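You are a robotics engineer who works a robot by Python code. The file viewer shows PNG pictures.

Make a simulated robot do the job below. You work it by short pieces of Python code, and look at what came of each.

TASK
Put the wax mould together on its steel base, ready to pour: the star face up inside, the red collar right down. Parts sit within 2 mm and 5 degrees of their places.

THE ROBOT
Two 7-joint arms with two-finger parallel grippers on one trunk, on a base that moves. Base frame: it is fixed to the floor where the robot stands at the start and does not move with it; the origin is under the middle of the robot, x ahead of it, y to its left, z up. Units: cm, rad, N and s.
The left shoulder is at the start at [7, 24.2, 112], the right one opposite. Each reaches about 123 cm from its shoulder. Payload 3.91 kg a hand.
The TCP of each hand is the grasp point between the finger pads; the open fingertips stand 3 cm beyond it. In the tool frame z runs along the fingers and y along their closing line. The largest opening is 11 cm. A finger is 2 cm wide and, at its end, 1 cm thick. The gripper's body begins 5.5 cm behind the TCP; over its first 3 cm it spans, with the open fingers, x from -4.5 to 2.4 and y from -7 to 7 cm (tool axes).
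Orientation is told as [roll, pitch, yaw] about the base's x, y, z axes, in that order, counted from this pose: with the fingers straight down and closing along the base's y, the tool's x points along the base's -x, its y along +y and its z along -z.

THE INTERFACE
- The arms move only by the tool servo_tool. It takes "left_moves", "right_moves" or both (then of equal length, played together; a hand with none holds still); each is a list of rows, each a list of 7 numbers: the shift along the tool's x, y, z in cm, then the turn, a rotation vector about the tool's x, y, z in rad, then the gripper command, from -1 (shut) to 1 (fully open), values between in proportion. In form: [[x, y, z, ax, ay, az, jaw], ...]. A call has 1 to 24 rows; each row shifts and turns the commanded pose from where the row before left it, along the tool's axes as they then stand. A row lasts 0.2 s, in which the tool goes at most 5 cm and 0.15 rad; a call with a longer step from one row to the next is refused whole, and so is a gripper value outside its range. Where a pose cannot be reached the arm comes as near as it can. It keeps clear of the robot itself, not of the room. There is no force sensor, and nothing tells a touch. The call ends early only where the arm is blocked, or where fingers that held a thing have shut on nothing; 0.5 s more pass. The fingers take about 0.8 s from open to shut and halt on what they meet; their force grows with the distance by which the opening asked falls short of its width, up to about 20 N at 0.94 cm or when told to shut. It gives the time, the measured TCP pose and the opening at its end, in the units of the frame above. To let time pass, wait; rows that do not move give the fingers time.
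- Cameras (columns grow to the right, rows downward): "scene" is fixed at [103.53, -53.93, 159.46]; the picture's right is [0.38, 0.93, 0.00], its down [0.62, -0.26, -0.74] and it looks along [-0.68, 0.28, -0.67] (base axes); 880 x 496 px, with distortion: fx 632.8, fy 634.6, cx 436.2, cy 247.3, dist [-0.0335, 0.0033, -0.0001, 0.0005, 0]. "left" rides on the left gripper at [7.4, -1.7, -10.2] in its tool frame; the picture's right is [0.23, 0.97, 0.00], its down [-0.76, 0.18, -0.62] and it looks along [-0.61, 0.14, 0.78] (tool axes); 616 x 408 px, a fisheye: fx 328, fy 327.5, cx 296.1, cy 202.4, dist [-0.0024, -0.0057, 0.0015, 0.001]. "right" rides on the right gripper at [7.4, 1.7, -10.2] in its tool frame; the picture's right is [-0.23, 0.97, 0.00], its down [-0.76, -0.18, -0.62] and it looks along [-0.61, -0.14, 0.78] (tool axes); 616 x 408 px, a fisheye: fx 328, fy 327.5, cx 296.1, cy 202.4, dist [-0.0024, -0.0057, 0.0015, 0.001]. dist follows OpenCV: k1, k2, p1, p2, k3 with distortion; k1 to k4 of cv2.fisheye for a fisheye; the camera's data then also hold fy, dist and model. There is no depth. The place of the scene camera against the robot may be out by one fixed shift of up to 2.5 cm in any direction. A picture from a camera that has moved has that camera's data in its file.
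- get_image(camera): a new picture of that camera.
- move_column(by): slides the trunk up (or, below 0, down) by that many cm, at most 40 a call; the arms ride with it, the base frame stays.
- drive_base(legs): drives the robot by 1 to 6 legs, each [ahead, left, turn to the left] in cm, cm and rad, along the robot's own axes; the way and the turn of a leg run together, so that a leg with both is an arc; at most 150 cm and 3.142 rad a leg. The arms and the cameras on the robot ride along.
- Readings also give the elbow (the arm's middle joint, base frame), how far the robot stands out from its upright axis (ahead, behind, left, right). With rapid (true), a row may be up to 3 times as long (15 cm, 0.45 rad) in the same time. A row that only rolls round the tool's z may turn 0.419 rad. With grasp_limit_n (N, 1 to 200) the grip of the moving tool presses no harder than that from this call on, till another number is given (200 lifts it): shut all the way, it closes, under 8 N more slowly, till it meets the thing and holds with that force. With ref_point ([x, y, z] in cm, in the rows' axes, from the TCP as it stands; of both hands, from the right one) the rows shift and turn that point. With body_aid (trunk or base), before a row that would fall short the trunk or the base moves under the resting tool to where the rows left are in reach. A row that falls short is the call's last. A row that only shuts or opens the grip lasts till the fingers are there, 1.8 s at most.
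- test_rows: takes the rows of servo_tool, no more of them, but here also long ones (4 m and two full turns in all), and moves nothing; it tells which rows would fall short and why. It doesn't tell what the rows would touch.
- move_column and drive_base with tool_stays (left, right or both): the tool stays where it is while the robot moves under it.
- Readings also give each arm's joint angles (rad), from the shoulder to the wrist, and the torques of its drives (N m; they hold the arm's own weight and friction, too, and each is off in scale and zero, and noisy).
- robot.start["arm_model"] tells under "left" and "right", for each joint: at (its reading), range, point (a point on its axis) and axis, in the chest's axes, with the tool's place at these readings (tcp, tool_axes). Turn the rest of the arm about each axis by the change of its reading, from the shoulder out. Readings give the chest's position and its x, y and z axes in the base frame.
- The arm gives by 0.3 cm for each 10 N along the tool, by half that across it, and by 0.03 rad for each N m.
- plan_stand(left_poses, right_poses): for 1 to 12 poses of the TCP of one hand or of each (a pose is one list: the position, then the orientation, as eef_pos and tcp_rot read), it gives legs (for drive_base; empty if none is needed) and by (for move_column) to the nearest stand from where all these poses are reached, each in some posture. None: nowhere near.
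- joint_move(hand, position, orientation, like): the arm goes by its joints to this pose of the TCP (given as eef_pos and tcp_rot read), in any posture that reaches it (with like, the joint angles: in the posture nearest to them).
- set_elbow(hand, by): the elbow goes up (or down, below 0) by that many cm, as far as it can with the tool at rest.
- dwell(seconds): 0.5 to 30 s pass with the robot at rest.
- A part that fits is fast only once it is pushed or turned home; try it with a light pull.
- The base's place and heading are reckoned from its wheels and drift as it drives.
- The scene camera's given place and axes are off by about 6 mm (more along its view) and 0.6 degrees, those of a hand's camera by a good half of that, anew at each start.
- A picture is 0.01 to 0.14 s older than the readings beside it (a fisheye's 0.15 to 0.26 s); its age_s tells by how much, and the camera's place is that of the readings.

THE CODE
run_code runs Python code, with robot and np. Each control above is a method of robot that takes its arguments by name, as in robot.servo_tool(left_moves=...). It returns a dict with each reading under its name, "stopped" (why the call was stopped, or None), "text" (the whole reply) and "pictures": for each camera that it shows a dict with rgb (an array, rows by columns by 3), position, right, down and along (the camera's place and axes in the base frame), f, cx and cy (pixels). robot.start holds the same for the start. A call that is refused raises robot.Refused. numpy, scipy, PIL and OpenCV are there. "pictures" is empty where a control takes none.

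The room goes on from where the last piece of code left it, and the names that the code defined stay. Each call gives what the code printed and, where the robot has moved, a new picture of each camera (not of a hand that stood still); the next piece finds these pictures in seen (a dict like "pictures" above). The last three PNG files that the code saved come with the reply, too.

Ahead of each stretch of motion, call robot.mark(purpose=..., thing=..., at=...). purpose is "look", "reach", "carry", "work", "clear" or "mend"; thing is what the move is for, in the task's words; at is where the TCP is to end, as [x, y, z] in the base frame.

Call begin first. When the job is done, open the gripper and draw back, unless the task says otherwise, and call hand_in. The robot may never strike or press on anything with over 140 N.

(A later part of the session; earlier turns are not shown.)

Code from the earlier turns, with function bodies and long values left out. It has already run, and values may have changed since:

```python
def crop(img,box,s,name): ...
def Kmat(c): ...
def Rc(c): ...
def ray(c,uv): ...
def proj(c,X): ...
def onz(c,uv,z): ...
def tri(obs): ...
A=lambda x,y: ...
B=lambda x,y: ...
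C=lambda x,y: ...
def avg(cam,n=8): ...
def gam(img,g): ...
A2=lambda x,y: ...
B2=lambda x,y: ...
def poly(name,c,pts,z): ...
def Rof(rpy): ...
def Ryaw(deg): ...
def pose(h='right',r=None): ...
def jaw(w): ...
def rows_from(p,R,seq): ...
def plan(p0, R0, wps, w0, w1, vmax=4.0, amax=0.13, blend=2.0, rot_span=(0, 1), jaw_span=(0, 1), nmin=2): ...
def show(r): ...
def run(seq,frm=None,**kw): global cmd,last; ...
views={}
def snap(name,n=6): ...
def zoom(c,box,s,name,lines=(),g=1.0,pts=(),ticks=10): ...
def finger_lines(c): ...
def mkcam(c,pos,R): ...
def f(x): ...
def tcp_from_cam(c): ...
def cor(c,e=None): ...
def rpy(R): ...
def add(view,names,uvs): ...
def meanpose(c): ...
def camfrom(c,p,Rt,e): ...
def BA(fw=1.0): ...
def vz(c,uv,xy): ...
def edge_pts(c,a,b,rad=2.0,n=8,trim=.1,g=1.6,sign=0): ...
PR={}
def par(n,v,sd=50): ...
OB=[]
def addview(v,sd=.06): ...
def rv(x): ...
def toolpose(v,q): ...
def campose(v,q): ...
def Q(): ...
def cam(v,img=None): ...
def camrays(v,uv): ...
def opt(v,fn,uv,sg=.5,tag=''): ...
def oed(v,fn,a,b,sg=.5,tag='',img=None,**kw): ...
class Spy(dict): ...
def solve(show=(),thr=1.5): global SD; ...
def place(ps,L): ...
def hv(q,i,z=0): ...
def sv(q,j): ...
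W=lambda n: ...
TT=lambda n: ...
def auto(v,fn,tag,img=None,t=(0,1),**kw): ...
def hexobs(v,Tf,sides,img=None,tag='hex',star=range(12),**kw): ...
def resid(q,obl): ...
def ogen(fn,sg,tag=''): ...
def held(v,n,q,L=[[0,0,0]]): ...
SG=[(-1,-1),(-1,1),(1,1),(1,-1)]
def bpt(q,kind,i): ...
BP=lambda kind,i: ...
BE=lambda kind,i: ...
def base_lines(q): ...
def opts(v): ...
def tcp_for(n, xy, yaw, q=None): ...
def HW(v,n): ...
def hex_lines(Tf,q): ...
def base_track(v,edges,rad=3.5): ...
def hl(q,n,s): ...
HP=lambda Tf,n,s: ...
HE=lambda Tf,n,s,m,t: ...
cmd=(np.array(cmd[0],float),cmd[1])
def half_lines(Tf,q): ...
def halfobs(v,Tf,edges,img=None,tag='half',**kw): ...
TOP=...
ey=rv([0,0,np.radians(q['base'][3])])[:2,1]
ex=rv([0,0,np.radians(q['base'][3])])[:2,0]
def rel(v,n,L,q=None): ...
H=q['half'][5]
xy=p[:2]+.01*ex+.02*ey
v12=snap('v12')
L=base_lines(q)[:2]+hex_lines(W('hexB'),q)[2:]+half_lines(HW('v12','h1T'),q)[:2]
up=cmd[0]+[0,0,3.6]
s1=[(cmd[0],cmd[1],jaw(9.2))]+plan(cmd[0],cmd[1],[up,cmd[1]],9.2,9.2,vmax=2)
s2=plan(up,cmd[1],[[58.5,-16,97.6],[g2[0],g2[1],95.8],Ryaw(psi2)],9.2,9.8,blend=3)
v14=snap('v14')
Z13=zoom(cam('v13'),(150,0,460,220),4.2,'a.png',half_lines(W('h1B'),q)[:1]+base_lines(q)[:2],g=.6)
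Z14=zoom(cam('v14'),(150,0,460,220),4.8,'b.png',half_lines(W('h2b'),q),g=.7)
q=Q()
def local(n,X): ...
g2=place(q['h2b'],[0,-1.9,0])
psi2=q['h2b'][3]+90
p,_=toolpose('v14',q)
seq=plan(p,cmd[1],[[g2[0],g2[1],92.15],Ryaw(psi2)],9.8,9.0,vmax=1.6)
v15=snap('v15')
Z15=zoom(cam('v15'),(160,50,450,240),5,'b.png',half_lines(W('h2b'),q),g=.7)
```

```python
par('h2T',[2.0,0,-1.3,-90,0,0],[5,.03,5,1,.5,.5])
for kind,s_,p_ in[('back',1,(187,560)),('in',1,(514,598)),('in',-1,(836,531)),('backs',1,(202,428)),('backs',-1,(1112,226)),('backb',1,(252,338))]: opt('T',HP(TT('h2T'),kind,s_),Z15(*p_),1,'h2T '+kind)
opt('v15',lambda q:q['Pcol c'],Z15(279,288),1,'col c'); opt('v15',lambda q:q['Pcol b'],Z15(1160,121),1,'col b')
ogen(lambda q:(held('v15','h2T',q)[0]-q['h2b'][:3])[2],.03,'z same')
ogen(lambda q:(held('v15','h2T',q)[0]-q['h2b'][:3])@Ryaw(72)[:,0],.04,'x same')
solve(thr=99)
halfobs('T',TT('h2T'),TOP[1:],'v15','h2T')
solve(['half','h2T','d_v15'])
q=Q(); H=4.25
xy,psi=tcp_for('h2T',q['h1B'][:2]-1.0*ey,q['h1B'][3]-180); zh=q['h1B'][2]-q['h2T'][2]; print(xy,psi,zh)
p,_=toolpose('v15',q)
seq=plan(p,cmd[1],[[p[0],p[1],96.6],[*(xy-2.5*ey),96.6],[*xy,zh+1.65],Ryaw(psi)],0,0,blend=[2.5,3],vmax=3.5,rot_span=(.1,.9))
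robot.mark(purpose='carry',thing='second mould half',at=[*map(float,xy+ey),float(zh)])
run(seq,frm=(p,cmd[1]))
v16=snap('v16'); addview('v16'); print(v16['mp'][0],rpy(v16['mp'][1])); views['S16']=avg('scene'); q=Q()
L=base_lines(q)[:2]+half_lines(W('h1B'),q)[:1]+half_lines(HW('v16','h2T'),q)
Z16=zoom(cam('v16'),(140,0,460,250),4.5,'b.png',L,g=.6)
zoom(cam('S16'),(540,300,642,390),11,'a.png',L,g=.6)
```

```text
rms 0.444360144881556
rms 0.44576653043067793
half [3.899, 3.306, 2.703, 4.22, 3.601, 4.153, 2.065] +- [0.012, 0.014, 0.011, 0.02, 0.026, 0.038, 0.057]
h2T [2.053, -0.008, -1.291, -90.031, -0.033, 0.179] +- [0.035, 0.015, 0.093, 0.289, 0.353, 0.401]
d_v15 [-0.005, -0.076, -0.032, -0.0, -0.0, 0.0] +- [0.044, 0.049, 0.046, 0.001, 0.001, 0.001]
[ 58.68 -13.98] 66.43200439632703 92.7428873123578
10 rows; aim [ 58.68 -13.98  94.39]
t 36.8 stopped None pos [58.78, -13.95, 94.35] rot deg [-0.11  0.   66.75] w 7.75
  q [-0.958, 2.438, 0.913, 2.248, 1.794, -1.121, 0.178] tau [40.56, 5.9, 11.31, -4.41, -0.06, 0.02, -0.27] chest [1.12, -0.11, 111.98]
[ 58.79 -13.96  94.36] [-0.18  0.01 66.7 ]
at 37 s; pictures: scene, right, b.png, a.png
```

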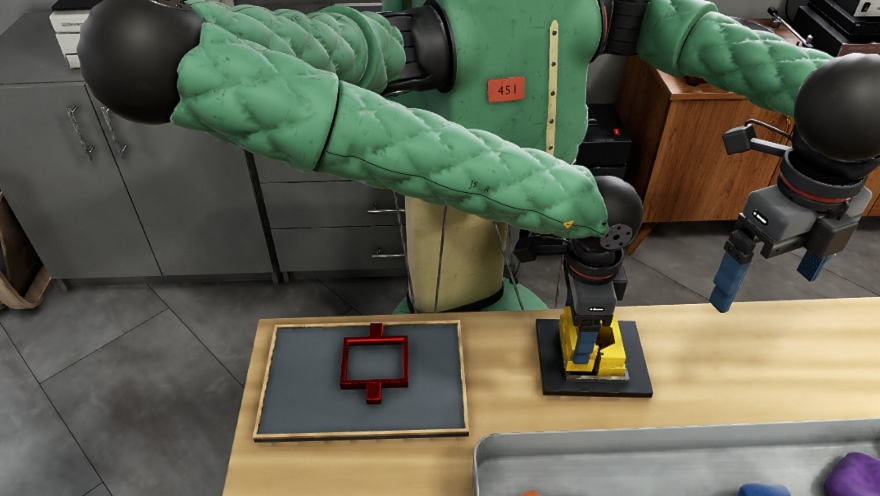

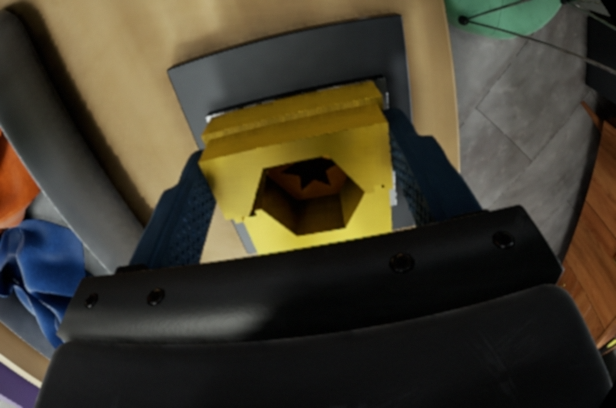

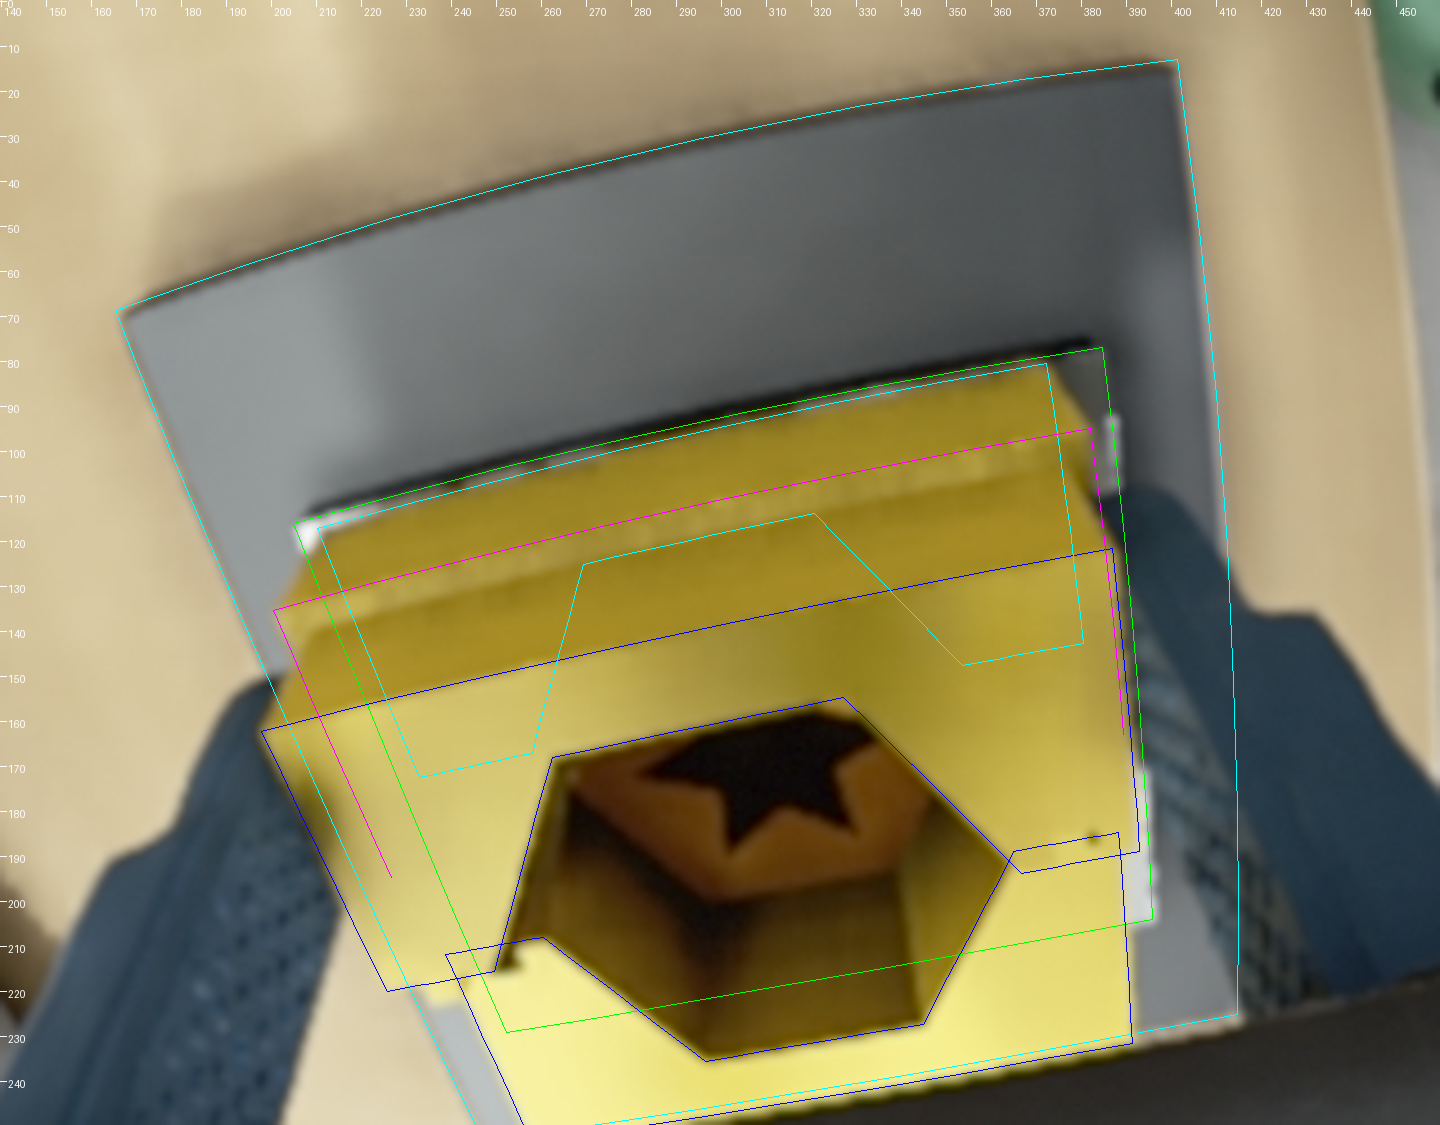

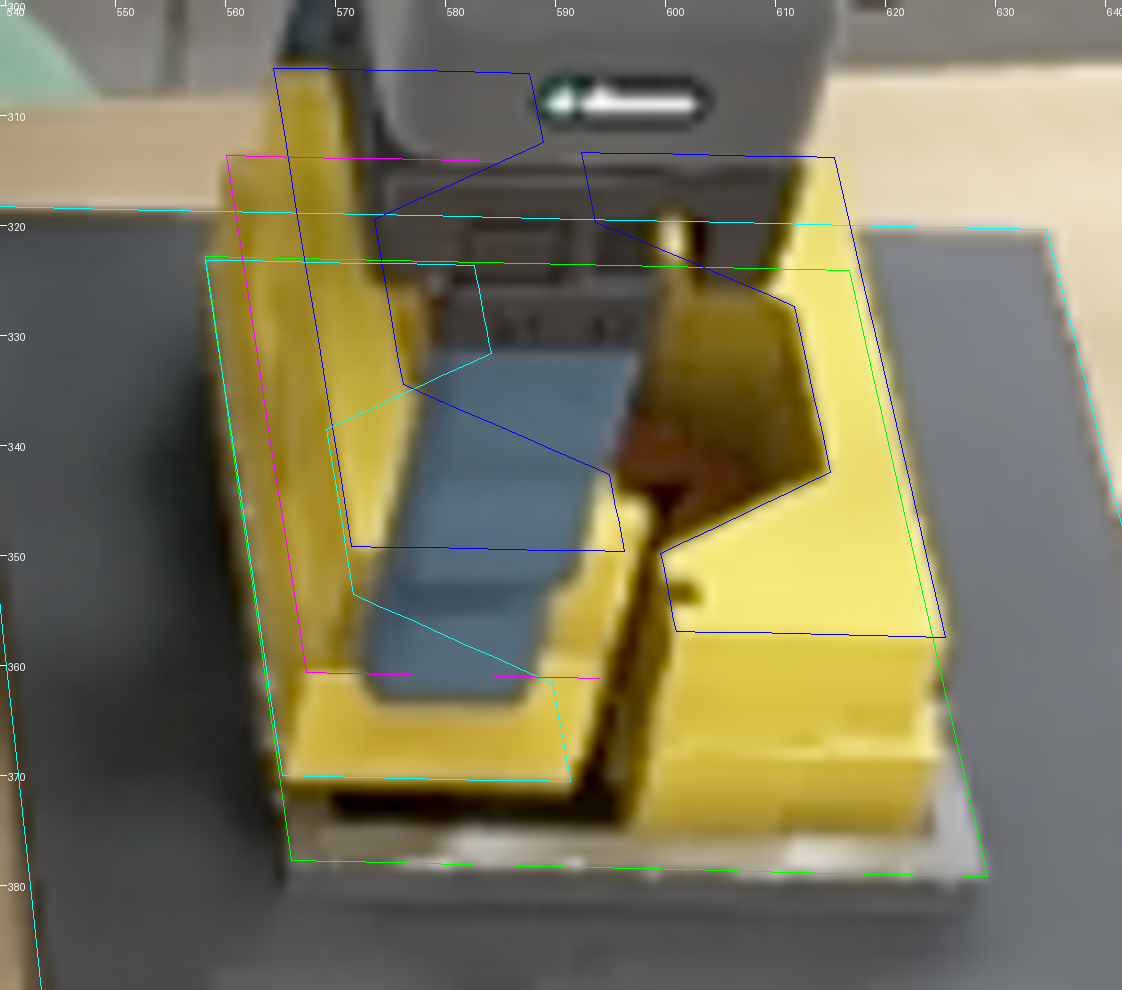

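```python
base_track('v16',[('plate',3,(.03,.97)),('plate',2,(.72,.98)),('plate',0,(.02,.28))])
halfobs('v16',W('h1B'),[('front',-1,'back',-1,(.35,.95)),('back',1,'front',1,(.05,.55)),('lip',1,'in',1,(.15,1)),('in',1,'in',-1),('in',-1,'lip',-1)])
halfobs('T',TT('h2T'),[('back',-1,'back',1,(.5,1)),('back',1,'front',1,(0,.6)),('front',-1,'back',-1,(.3,1))]+TOP[3:],'v16','h2T')
halfobs('S16',HW('v16','h2T'),[('backb',1,'frontb',1)],rad=1.8,sg=.8)
solve(['half','h2T','h1B','d_v16','ext'])
def relh(v,n='h2T',ref='h1B'):
    global q
    q=Q(); H=4.22
    return local(ref,held(v,n,q,[[0,0,-H],[3.3,0,-H],[-3.3,0,-H],[0,0,0]]))*[-1,-1,1]+[0,0,H]
print(relh('v16'),toolpose('v16',q)[0])
L=half_lines(W('h1B'),q)[:1]+half_lines(HW('v16','h2T'),q)
Z16=zoom(cam('v16'),(185,70,410,255),6,'b.png',L,g=.8,pts=opts('v16'))
```

```text
rms 0.4735960179090421
rms 0.44640591107331806
d_v16 [-0.009, 0.08, 0.028, 0.0, 0.0, 0.0] +- [0.03, 0.035, 0.039, 0.001, 0.001, 0.001]
no edge v16 half lip1-in1
no edge v16 half in1-in-1
rms 0.4515602183416387
half [3.896, 3.304, 2.704, 4.22, 3.6, 4.158, 2.065] +- [0.011, 0.014, 0.01, 0.02, 0.026, 0.036, 0.057]
h2T [2.065, -0.008, -1.314, -90.046, -0.023, 0.252] +- [0.031, 0.013, 0.088, 0.253, 0.323, 0.395]
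h1B [59.905, -11.194, 91.473, 156.648] +- [0.026, 0.031, 0.092, 0.257]
d_v16 [0.012, 0.064, -0.013, 0.0, 0.001, -0.001] +- [0.027, 0.033, 0.034, 0.001, 0.001, 0.001]
ext [-0.439, 0.017, 0.153, 0.003, 0.002, 0.009] +- [0.041, 0.027, 0.084, 0.001, 0.002, 0.002]
[[ 0.08 -0.88  1.56]
 [ 3.38 -0.88  1.57]
 [-3.22 -0.87  1.55]
 [ 0.07 -0.86  5.78]] [ 58.8  -13.9   94.35]
at 37 s; pictures: b.png
```

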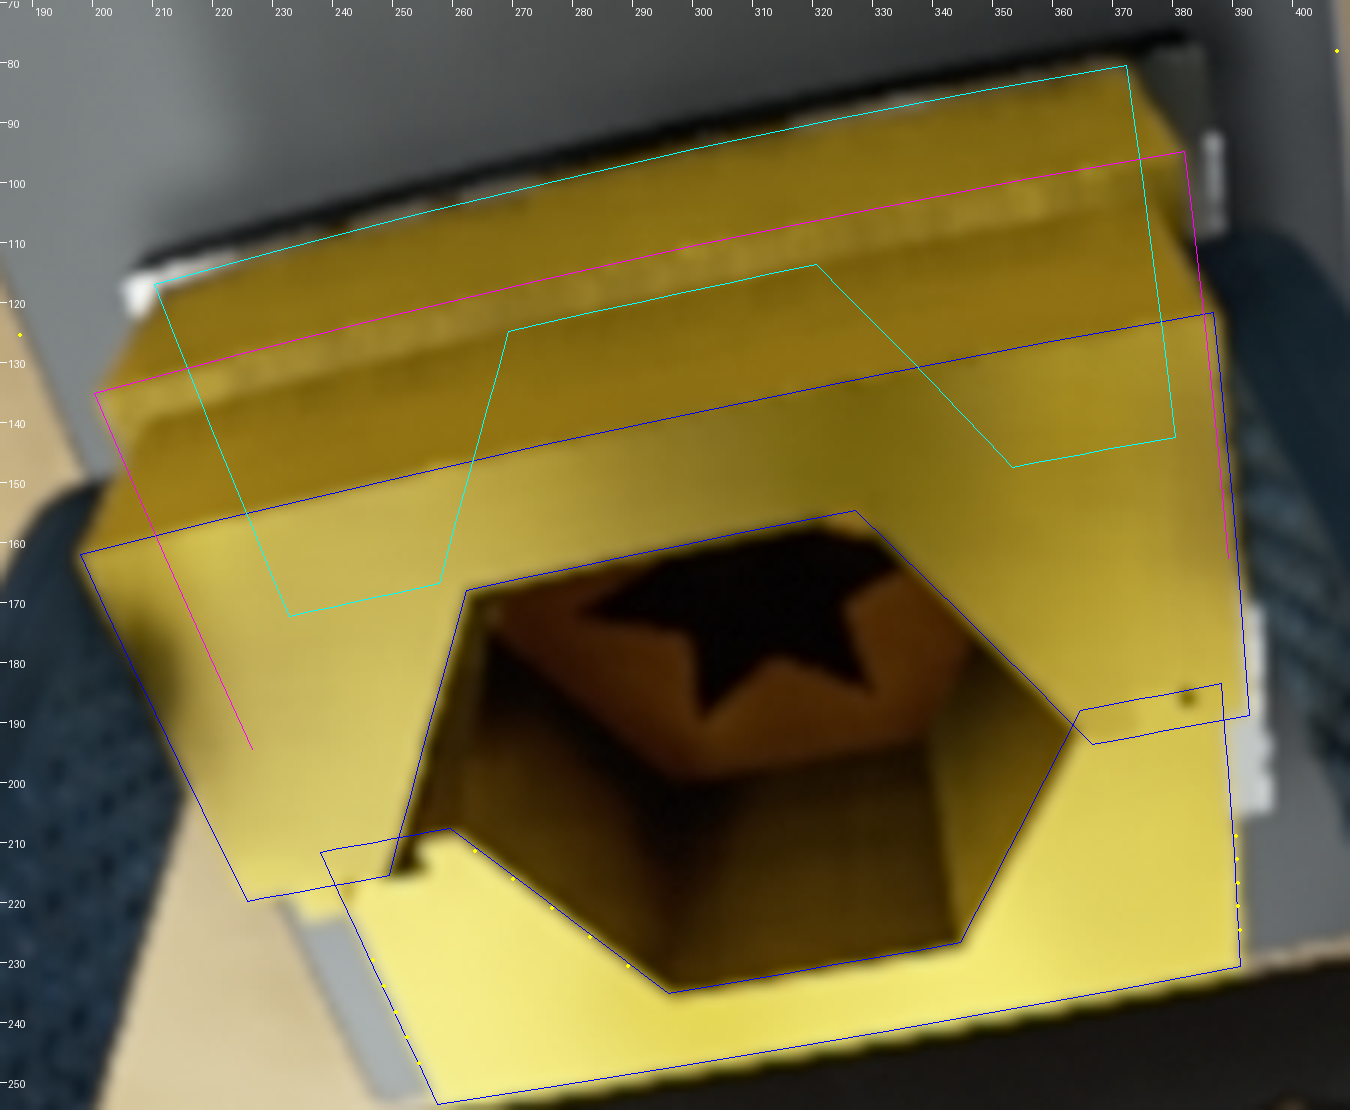

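```python
OB[:]=[o for o in OB if not(o[0]=='v16' and o[5]=='plate3')]
halfobs('v16',W('h1B'),[('lip',1,'in',1,(.15,1)),('in',1,'in',-1)])
solve(['h2T','h1B','d_v16'])
r=relh('v16'); print(r)
p=cmd[0].copy(); dx=-(r[0,0]+r[3,0])/2; dy=-r[0,1]; print(dx,dy)
seq=[(p+[*(dx*ex+d*ey),-.08],cmd[1],-1) for d in(.2,.4,.55,.7,dy-.02)]
run(seq,frm=cmd)
v17=snap('v17'); addview('v17'); print(v17['mp'][0],rpy(v17['mp'][1])); views['S17']=avg('scene')
E1=[('front',-1,'back',-1,(.6,.95)),('back',1,'front',1,(.05,.45)),('lip',1,'in',1,(.5,1)),('in',1,'in',-1),('in',-1,'lip',-1,(0,.6))]
def h1_track(v,E1,edges=[('plate',2,(.78,.98)),('plate',0,(.02,.2))]):
    for rad in(4,2):
        n0=len(OB); halfobs(v,W('h1B'),E1,rad=rad)
        for kind,i,t in edges: auto(v,BE(kind,i),kind+str(i),t=t,n=5,sg=.7,rad=rad)
        solve(['d_'+v] if rad==2 else [],thr=99 if rad==4 else 1.5)
        if rad==4: del OB[n0:]
h1_track('v17',E1); print(relh('v17'))
L=half_lines(W('h1B'),q)[:1]+half_lines(HW('v17','h2T'),q)+base_lines(q)[:2]
zoom(cam('v17'),(150,0,430,255),4.5,'b.png',L,g=.8,pts=opts('v17'))
zoom(cam('S17'),(540,300,642,390),11,'a.png',half_lines(W('h1B'),q)[:1],g=.7)
```

```text
rms 0.44735376964147405
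h2T [2.061, -0.008, -1.307, -90.041, -0.017, 0.265] +- [0.03, 0.013, 0.088, 0.253, 0.323, 0.396]
h1B [59.9, -11.181, 91.473, 156.417] +- [0.026, 0.03, 0.092, 0.238]
d_v16 [-0.018, -0.027, -0.003, 0.0, 0.001, -0.001] +- [0.029, 0.036, 0.034, 0.001, 0.001, 0.001]
[[ 0.1  -0.99  1.58]
 [ 3.4  -0.98  1.59]
 [-3.2  -1.    1.57]
 [ 0.09 -0.97  5.8 ]]
-0.0991972295670453 0.987144140032223
5 rows; aim [ 58.98 -13.06  94.31]
t 38.2 stopped None pos [59.1, -12.92, 94.25] rot deg [-0.06  0.34 66.46] w 7.75
  q [-0.963, 2.463, 0.918, 2.236, 1.805, -1.117, 0.19] tau [41.21, 6.44, 12.01, -4.36, -0.11, 0.72, -0.19] chest [1.11, -0.13, 111.98]
[ 59.14 -12.94  94.22] [-0.13  0.38 66.45]
rms 0.4505840518091403
rms 0.4502491339009487
d_v17 [-0.038, 0.001, 0.142, -0.0, -0.0, 0.0] +- [0.027, 0.033, 0.038, 0.001, 0.001, 0.001]
[[-0.01  0.07  1.58]
 [ 3.29  0.07  1.59]
 [-3.31  0.06  1.58]
 [-0.02  0.11  5.8 ]]
at 38 s; pictures: scene, right, b.png, a.png
```

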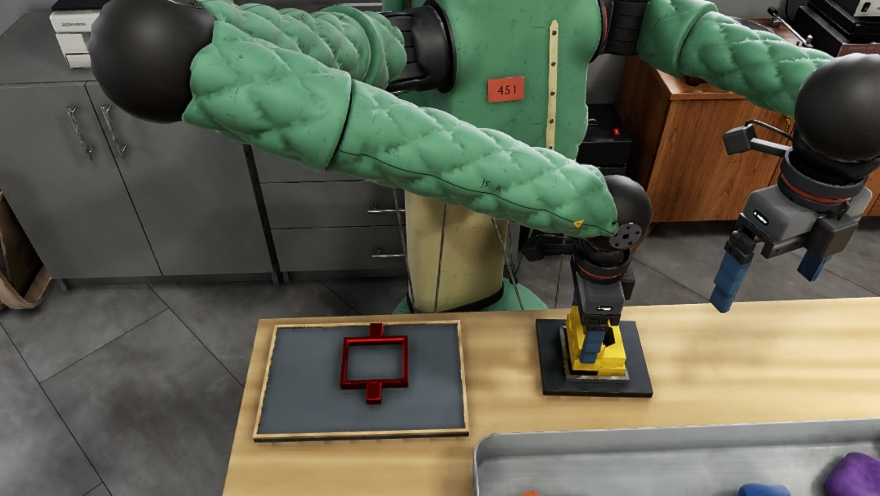

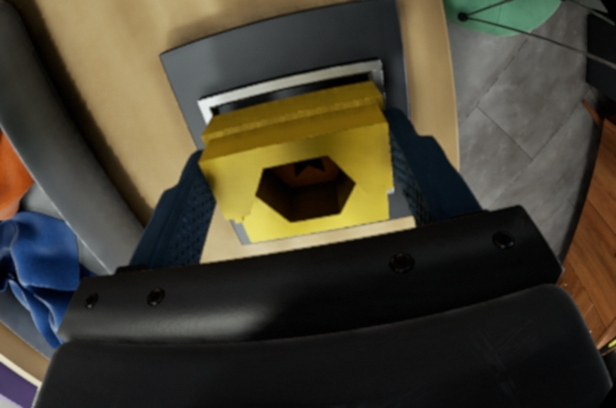

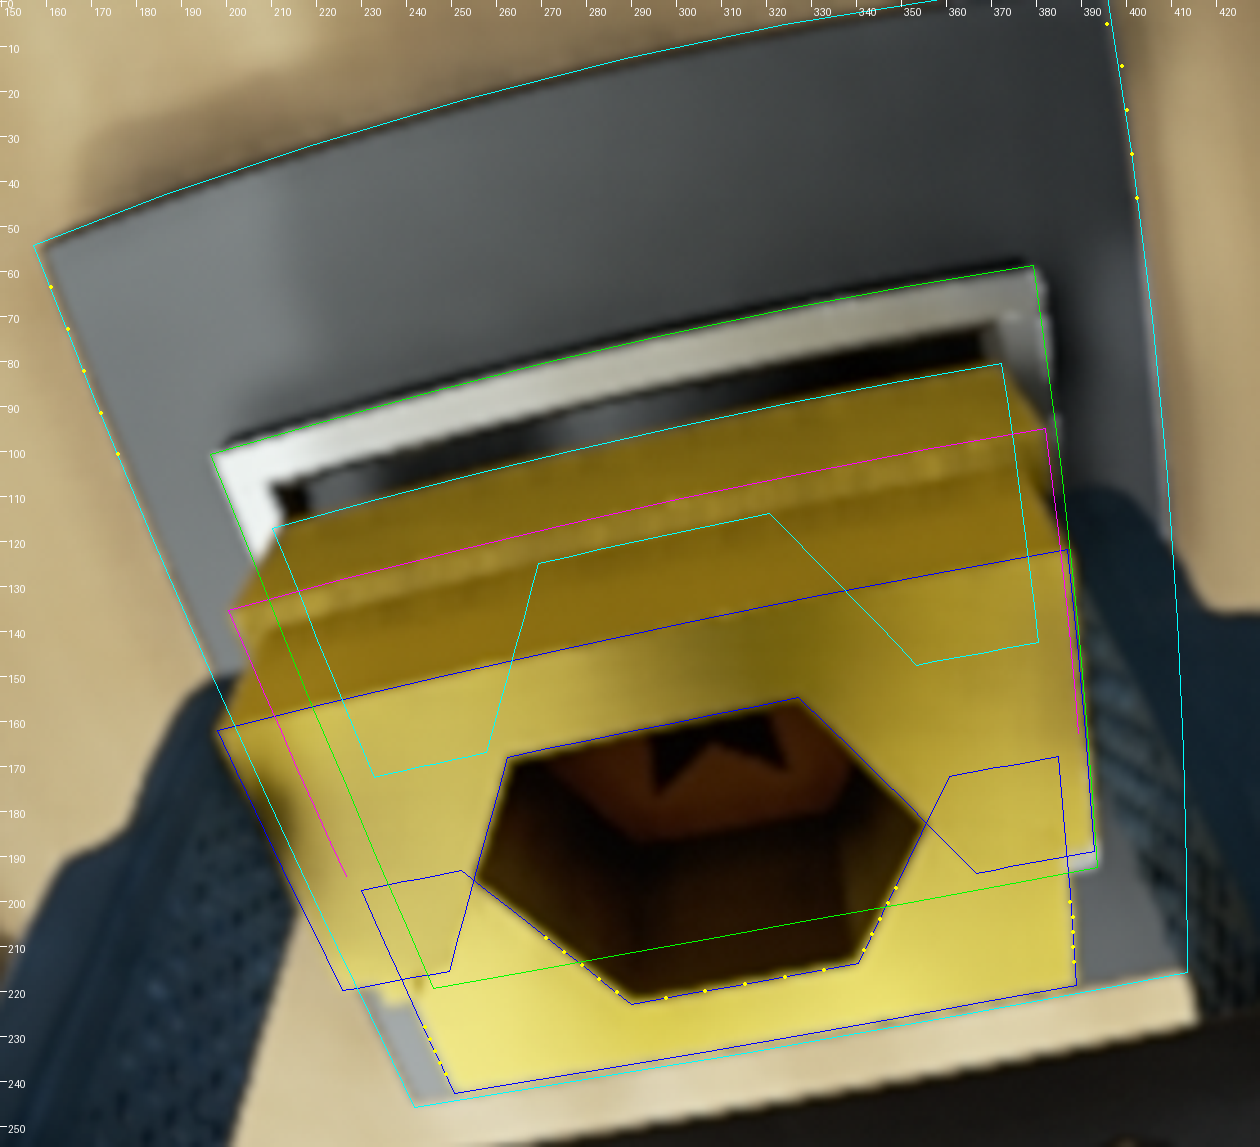

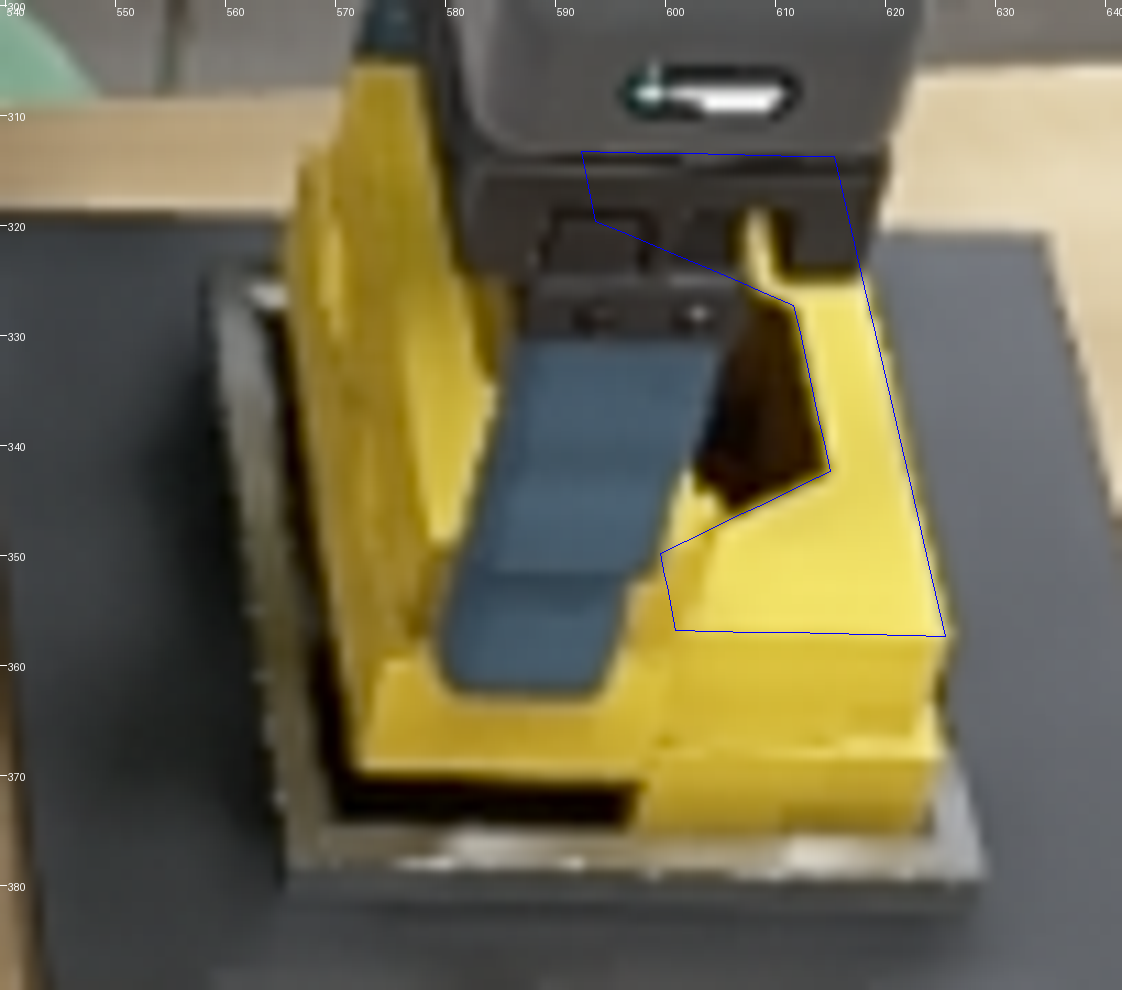

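```python
print(rel('v17','h2T',[[0,0,-4.2],[0,0,0]]))
p=cmd[0]+[*(-.11*ey),0]
seq=[(p-[0,0,d],cmd[1],-1) for d in(.1,.3,.55,.8,1.0,1.15)]
run(seq,frm=cmd)
v18=snap('v18'); addview('v18'); print(v18['mp'][0],rpy(v18['mp'][1])); views['S18']=avg('scene')
h1_track('v18',E1); print(relh('v18')); print(rel('v18','h2T',[[0,0,-4.2],[0,0,0]]))
L=half_lines(W('h1B'),q)[:1]+half_lines(HW('v18','h2T'),q)+base_lines(q)[:2]
zoom(cam('v18'),(140,0,430,265),4.2,'b.png',L,g=.8,pts=opts('v18'))
zoom(cam('S18'),(540,300,642,390),10,'a.png',half_lines(W('h1B'),q)[:1],g=.7)
```

```text
[[-0.04  0.08  1.66]
 [-0.06  0.13  5.86]]
6 rows; aim [ 58.94 -13.16  93.16]
t 39.5 stopped None pos [59.16, -13.15, 93.3] rot deg [ 0.11  0.   66.29] w 7.75
  q [-0.981, 2.454, 0.918, 2.241, 1.782, -1.108, 0.197] tau [37.72, 6.4, 9.33, -2.52, 0.2, -0.2, -0.27] chest [1.17, -0.16, 111.97]
[ 59.1  -13.13  93.29] [ 0.05 -0.05 66.38]
rms 0.44900958763084803
rms 0.4490235360839658
d_v18 [-0.068, 0.046, 0.044, -0.0, -0.0, 0.0] +- [0.026, 0.033, 0.033, 0.001, 0.001, 0.001]
[[-0.04 -0.05  0.58]
 [ 3.26 -0.05  0.58]
 [-3.34 -0.05  0.58]
 [-0.04 -0.03  4.8 ]]
[[-0.08 -0.03  0.66]
 [-0.08 -0.01  4.86]]
at 40 s; pictures: scene, right, b.png, a.png
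```

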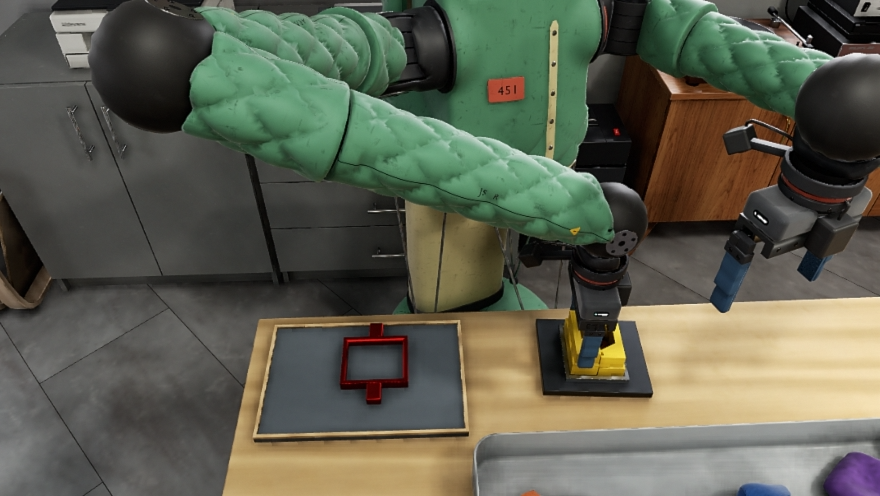

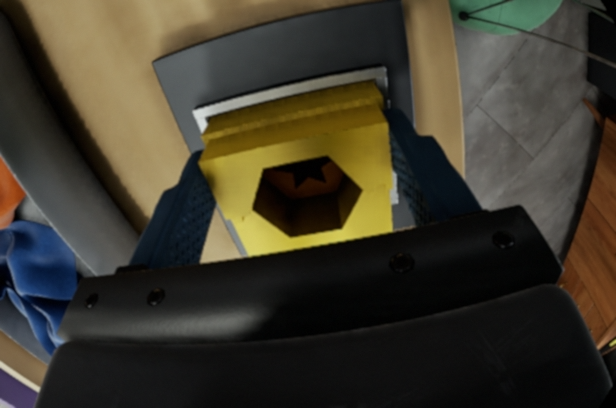

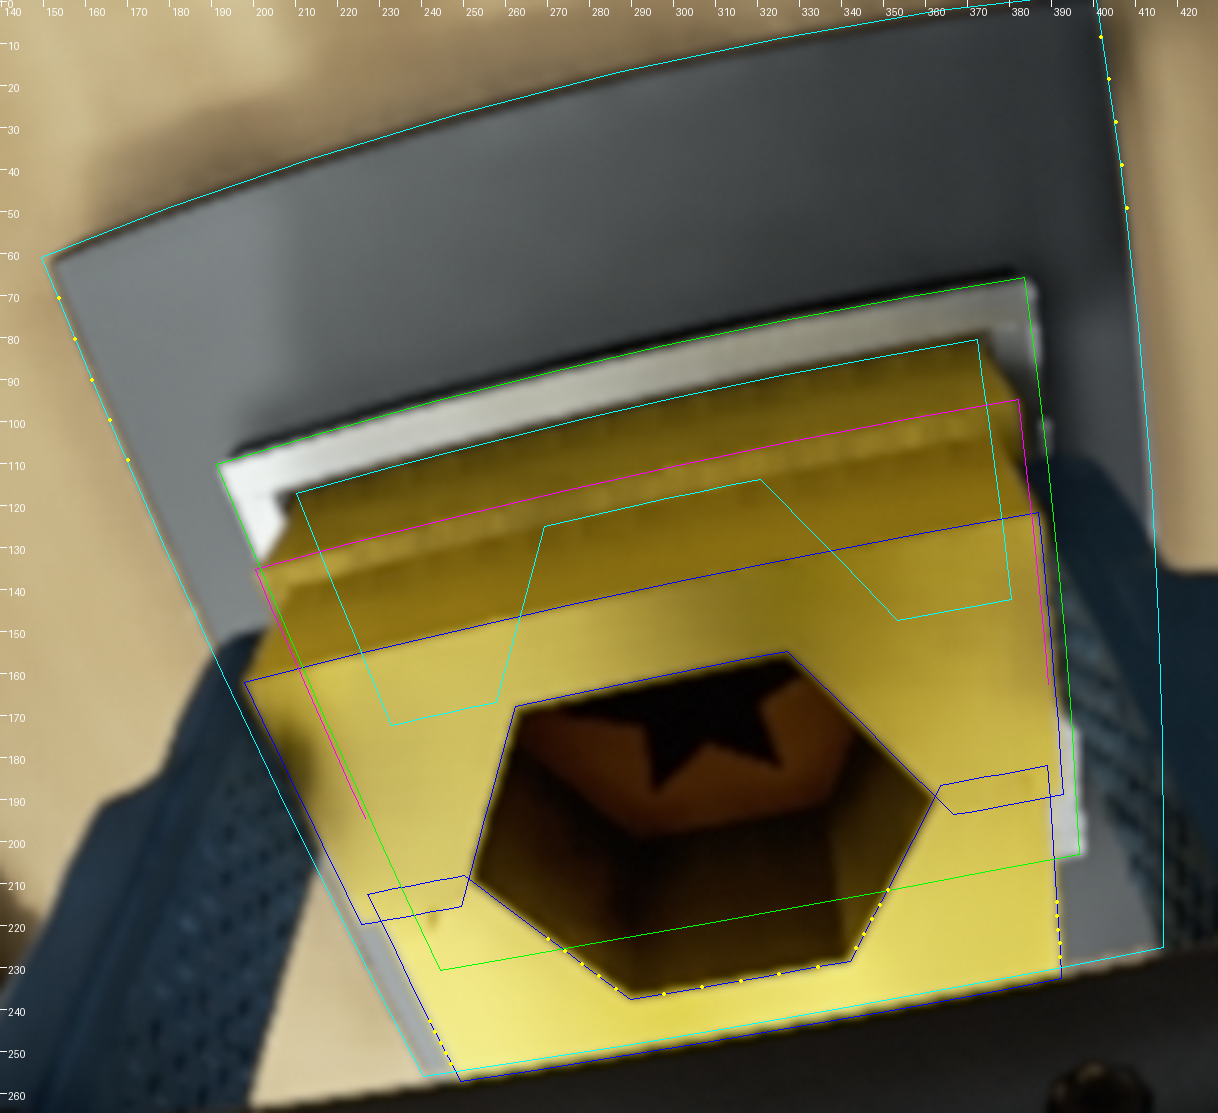

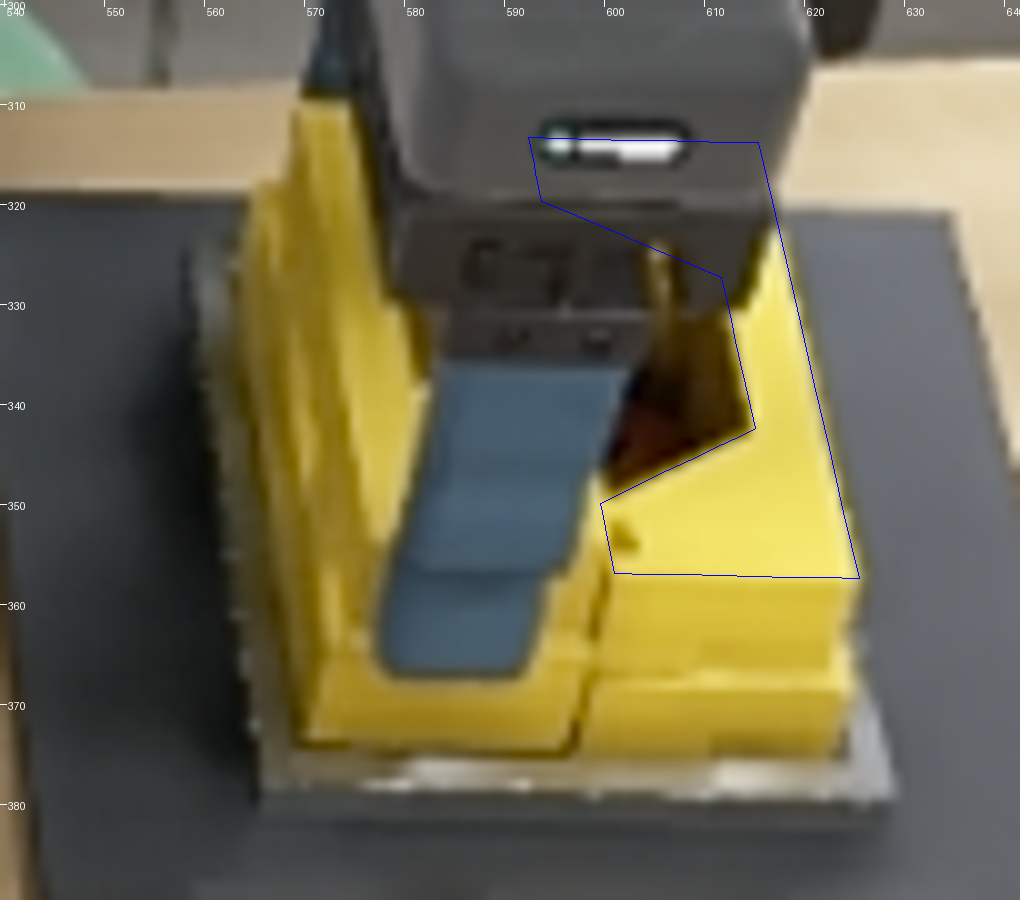

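```python
p=cmd[0]+[*(.06*ex+.04*ey),0]
seq=[(p-[0,0,d],cmd[1],-1) for d in(.03,.2,.4,.6)]
run(seq,frm=cmd)
v19=snap('v19'); addview('v19'); print(v19['mp'][0],rpy(v19['mp'][1])); views['S19']=avg('scene')
E2=[('front',-1,'back',-1,(.3,.75)),('back',1,'front',1,(.25,.6)),('lip',1,'in',1,(.3,1)),('in',1,'in',-1),('in',-1,'lip',-1,(0,.7))]
h1_track('v19',E2); print(relh('v19')); print(rel('v19','h2T',[[0,0,-4.2],[0,0,0]]))
L=half_lines(W('h1B'),q)[:1]+half_lines(HW('v19','h2T'),q)+base_lines(q)[:2]
zoom(cam('v19'),(140,0,430,265),4.2,'b.png',L,g=.8,pts=opts('v19'))
zoom(cam('S19'),(540,300,642,390),10,'a.png',half_lines(W('h1B'),q)[:1],g=.7)
```

```text
4 rows; aim [ 59.01 -13.14  92.56]
t 40.5 stopped None pos [59.17, -13.24, 92.7] rot deg [ 0.11  0.   66.29] w 7.75
  q [-0.988, 2.457, 0.911, 2.238, 1.772, -1.101, 0.199] tau [38.41, 5.34, 8.91, -3.63, 0.07, -0.39, -0.31] chest [1.17, -0.16, 111.97]
[ 59.14 -13.21  92.74] [ 0.07 -0.04 66.4 ]
rms 0.4831290037104239
rms 0.48155506211659316
  big v19 half in1-in-1 [-2.1 -2.1 -2.1 -2. ]
d_v19 [-0.081, 0.012, -0.002, -0.0, -0.0, 0.0] +- [0.027, 0.035, 0.03, 0.001, 0.001, 0.001]
[[ 0.01 -0.16 -0.  ]
 [ 3.31 -0.16 -0.  ]
 [-3.29 -0.16 -0.  ]
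 [ 0.02 -0.14  4.22]]
[[-0.02 -0.13  0.06]
 [-0.01 -0.11  4.26]]
at 41 s; pictures: scene, right, b.png, a.png
```

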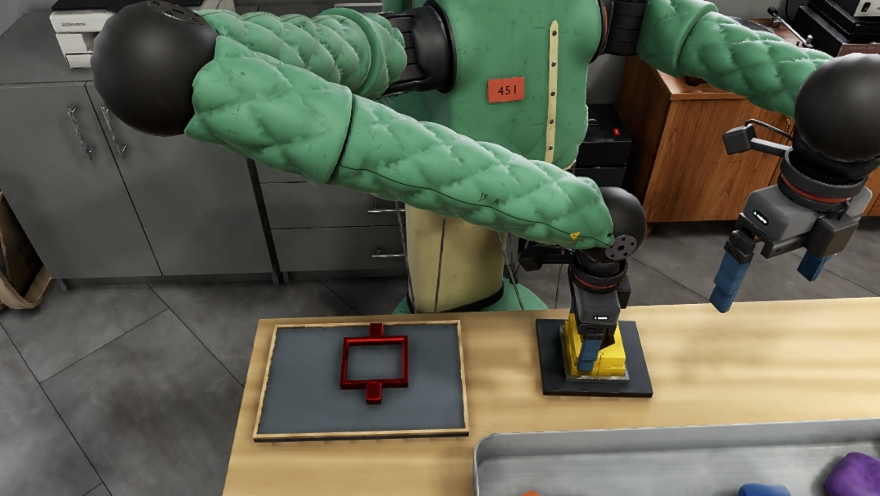

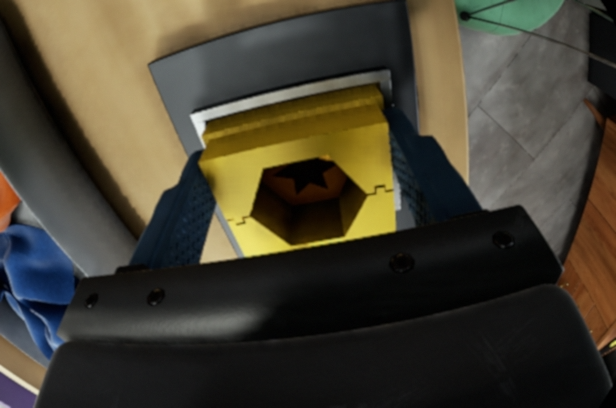

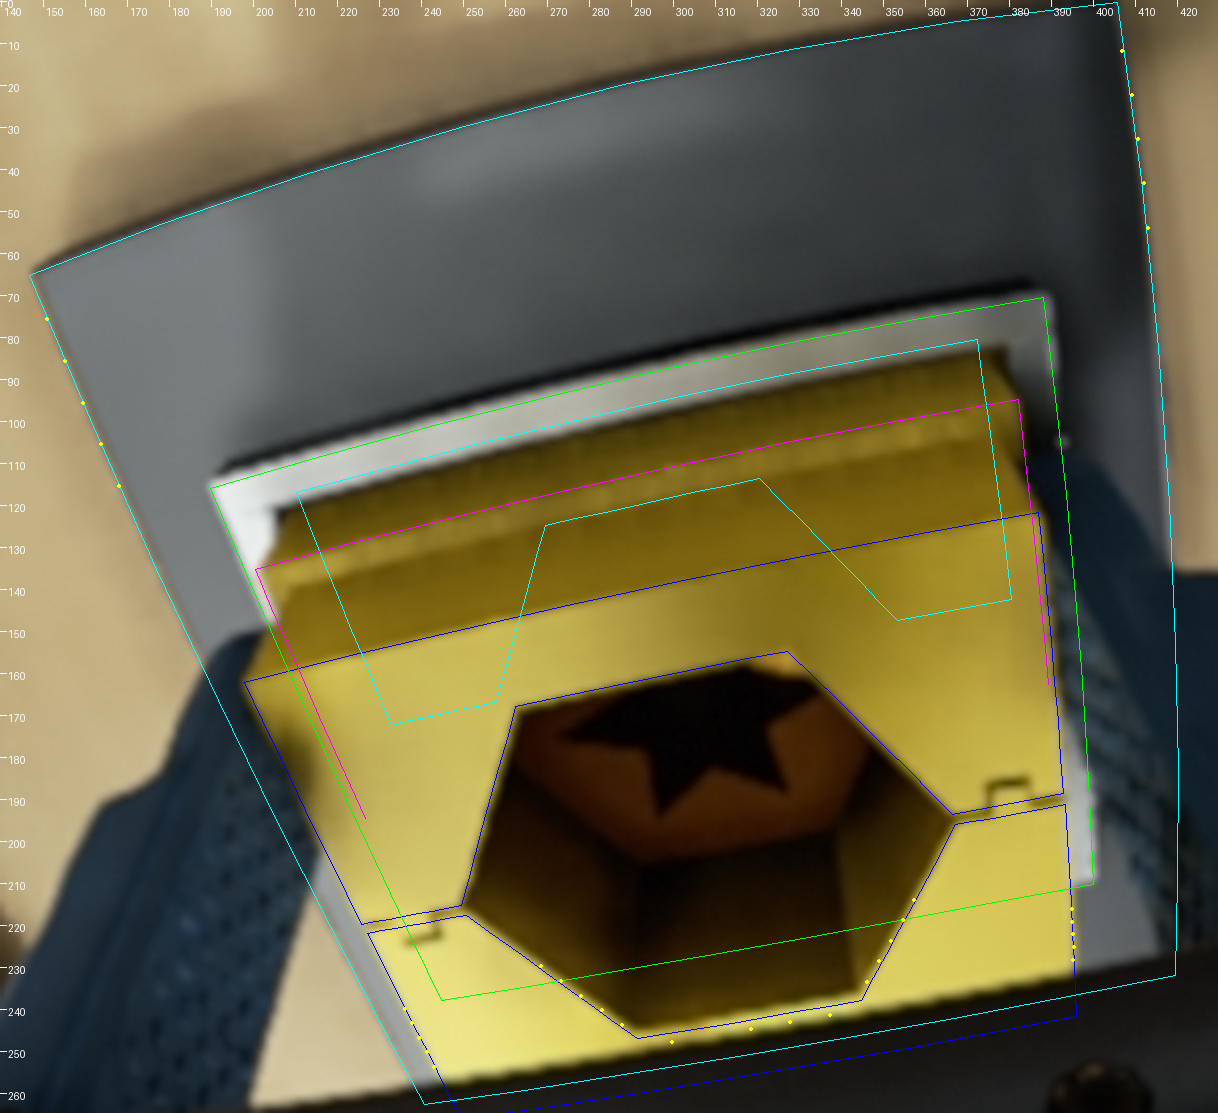

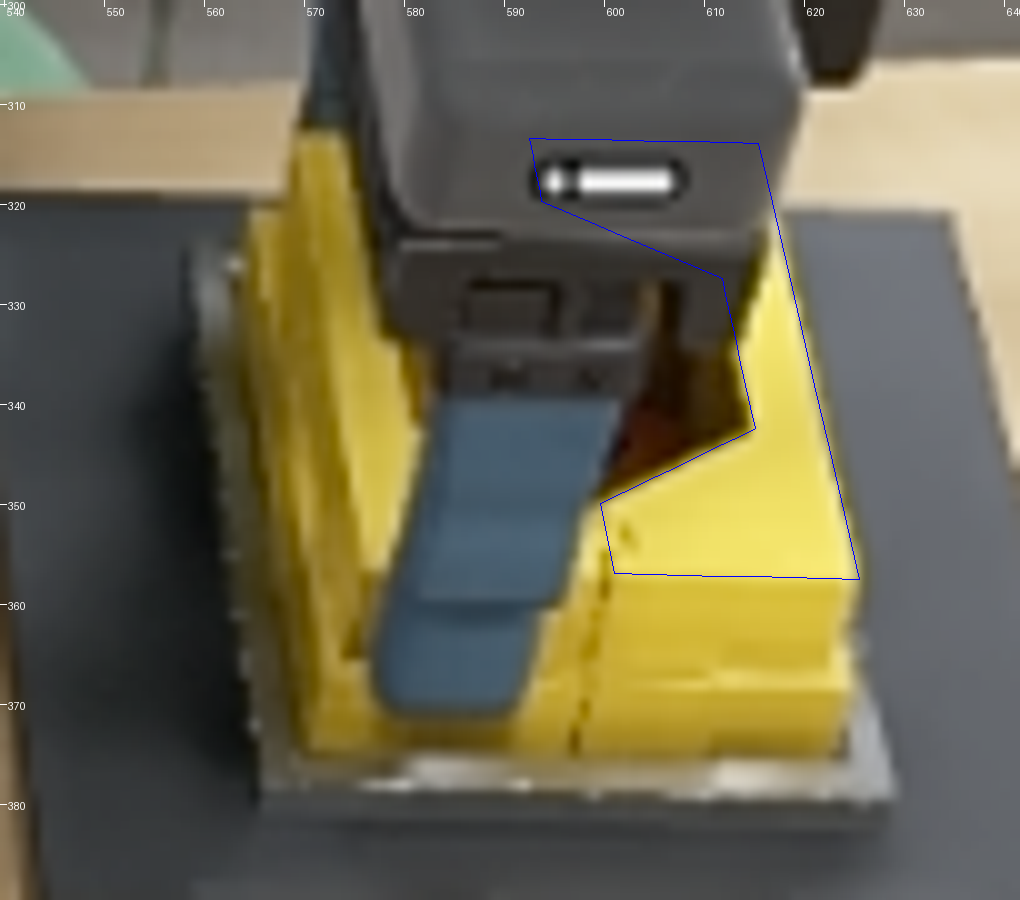

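```python
OB[:]=[o for o in OB if not(o[0]=='v19' and o[5]=='half in1-in-1')]
par('col',[49.7,-40.8,88.05,70.5]); par('cold',[4.62,4.02,3.95,3.35,.3,1.35],[.2,.2,.2,.2,.15,.2]) # outer a,b; inner a,b; chamfer; height
def cl(q,kind,i):
    sx,sy=SG[i%4]; A_,B_,a,b,ch,h=q['cold']
    return {'out':[sx*A_,sy*B_,0],'outb':[sx*A_,sy*B_,-h],'ct':[sx*(a+ch),sy*(b+ch),0],'in':[sx*a,sy*b,-ch],'inl':[sx*a,sy*b,-h+ch]}[kind]
CE=lambda Tf,kind,i:(lambda q:Tf(q,[cl(q,kind,i),cl(q,kind,i+1)]))
for n,i in(('col d',0),('col a',1),('col b',2),('col c',3)): ogen(lambda q,n=n,i=i:q['P'+n]-place(q['col'],cl(q,'out',i)),.02,n)
opt('S',lambda q:place(q['col'],cl(q,'outb',0)),B2(98,760),.7,'colb'); opt('S',lambda q:place(q['col'],cl(q,'outb',3)),B2(703,738),.7,'colb')
solve(['col','cold']); print(relh('v19'))
def col_lines(Tf,q): return [(Tf(q,[cl(q,k,i) for i in range(5)]),c_) for k,c_ in(('out','lime'),('outb','cyan'),('ct','orange'),('in','white'),('inl','magenta'))]
zoom(cam('S19'),(330,315,420,410),10,'a.png',col_lines(W('col'),q),g=.6)
zoom(cam('v3'),(375,0,616,165),6,'b.png',col_lines(W('col'),q),g=.6)
zoom(cam('v15'),(120,0,400,115),5.3,'c.png',g=.5)
```

```text
rms 0.4474986941040864
col [49.782, -40.653, 88.093, 70.614] +- [0.032, 0.034, 0.098, 0.201]
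cold [4.671, 4.076, 3.95, 3.35, 0.3, 1.256] +- [0.026, 0.023, 0.2, 0.2, 0.15, 0.122]
[[ 0.01 -0.07 -0.01]
 [ 3.31 -0.06 -0.01]
 [-3.29 -0.07 -0.  ]
 [ 0.02 -0.05  4.21]]
at 41 s; pictures: a.png, b.png, c.png
```

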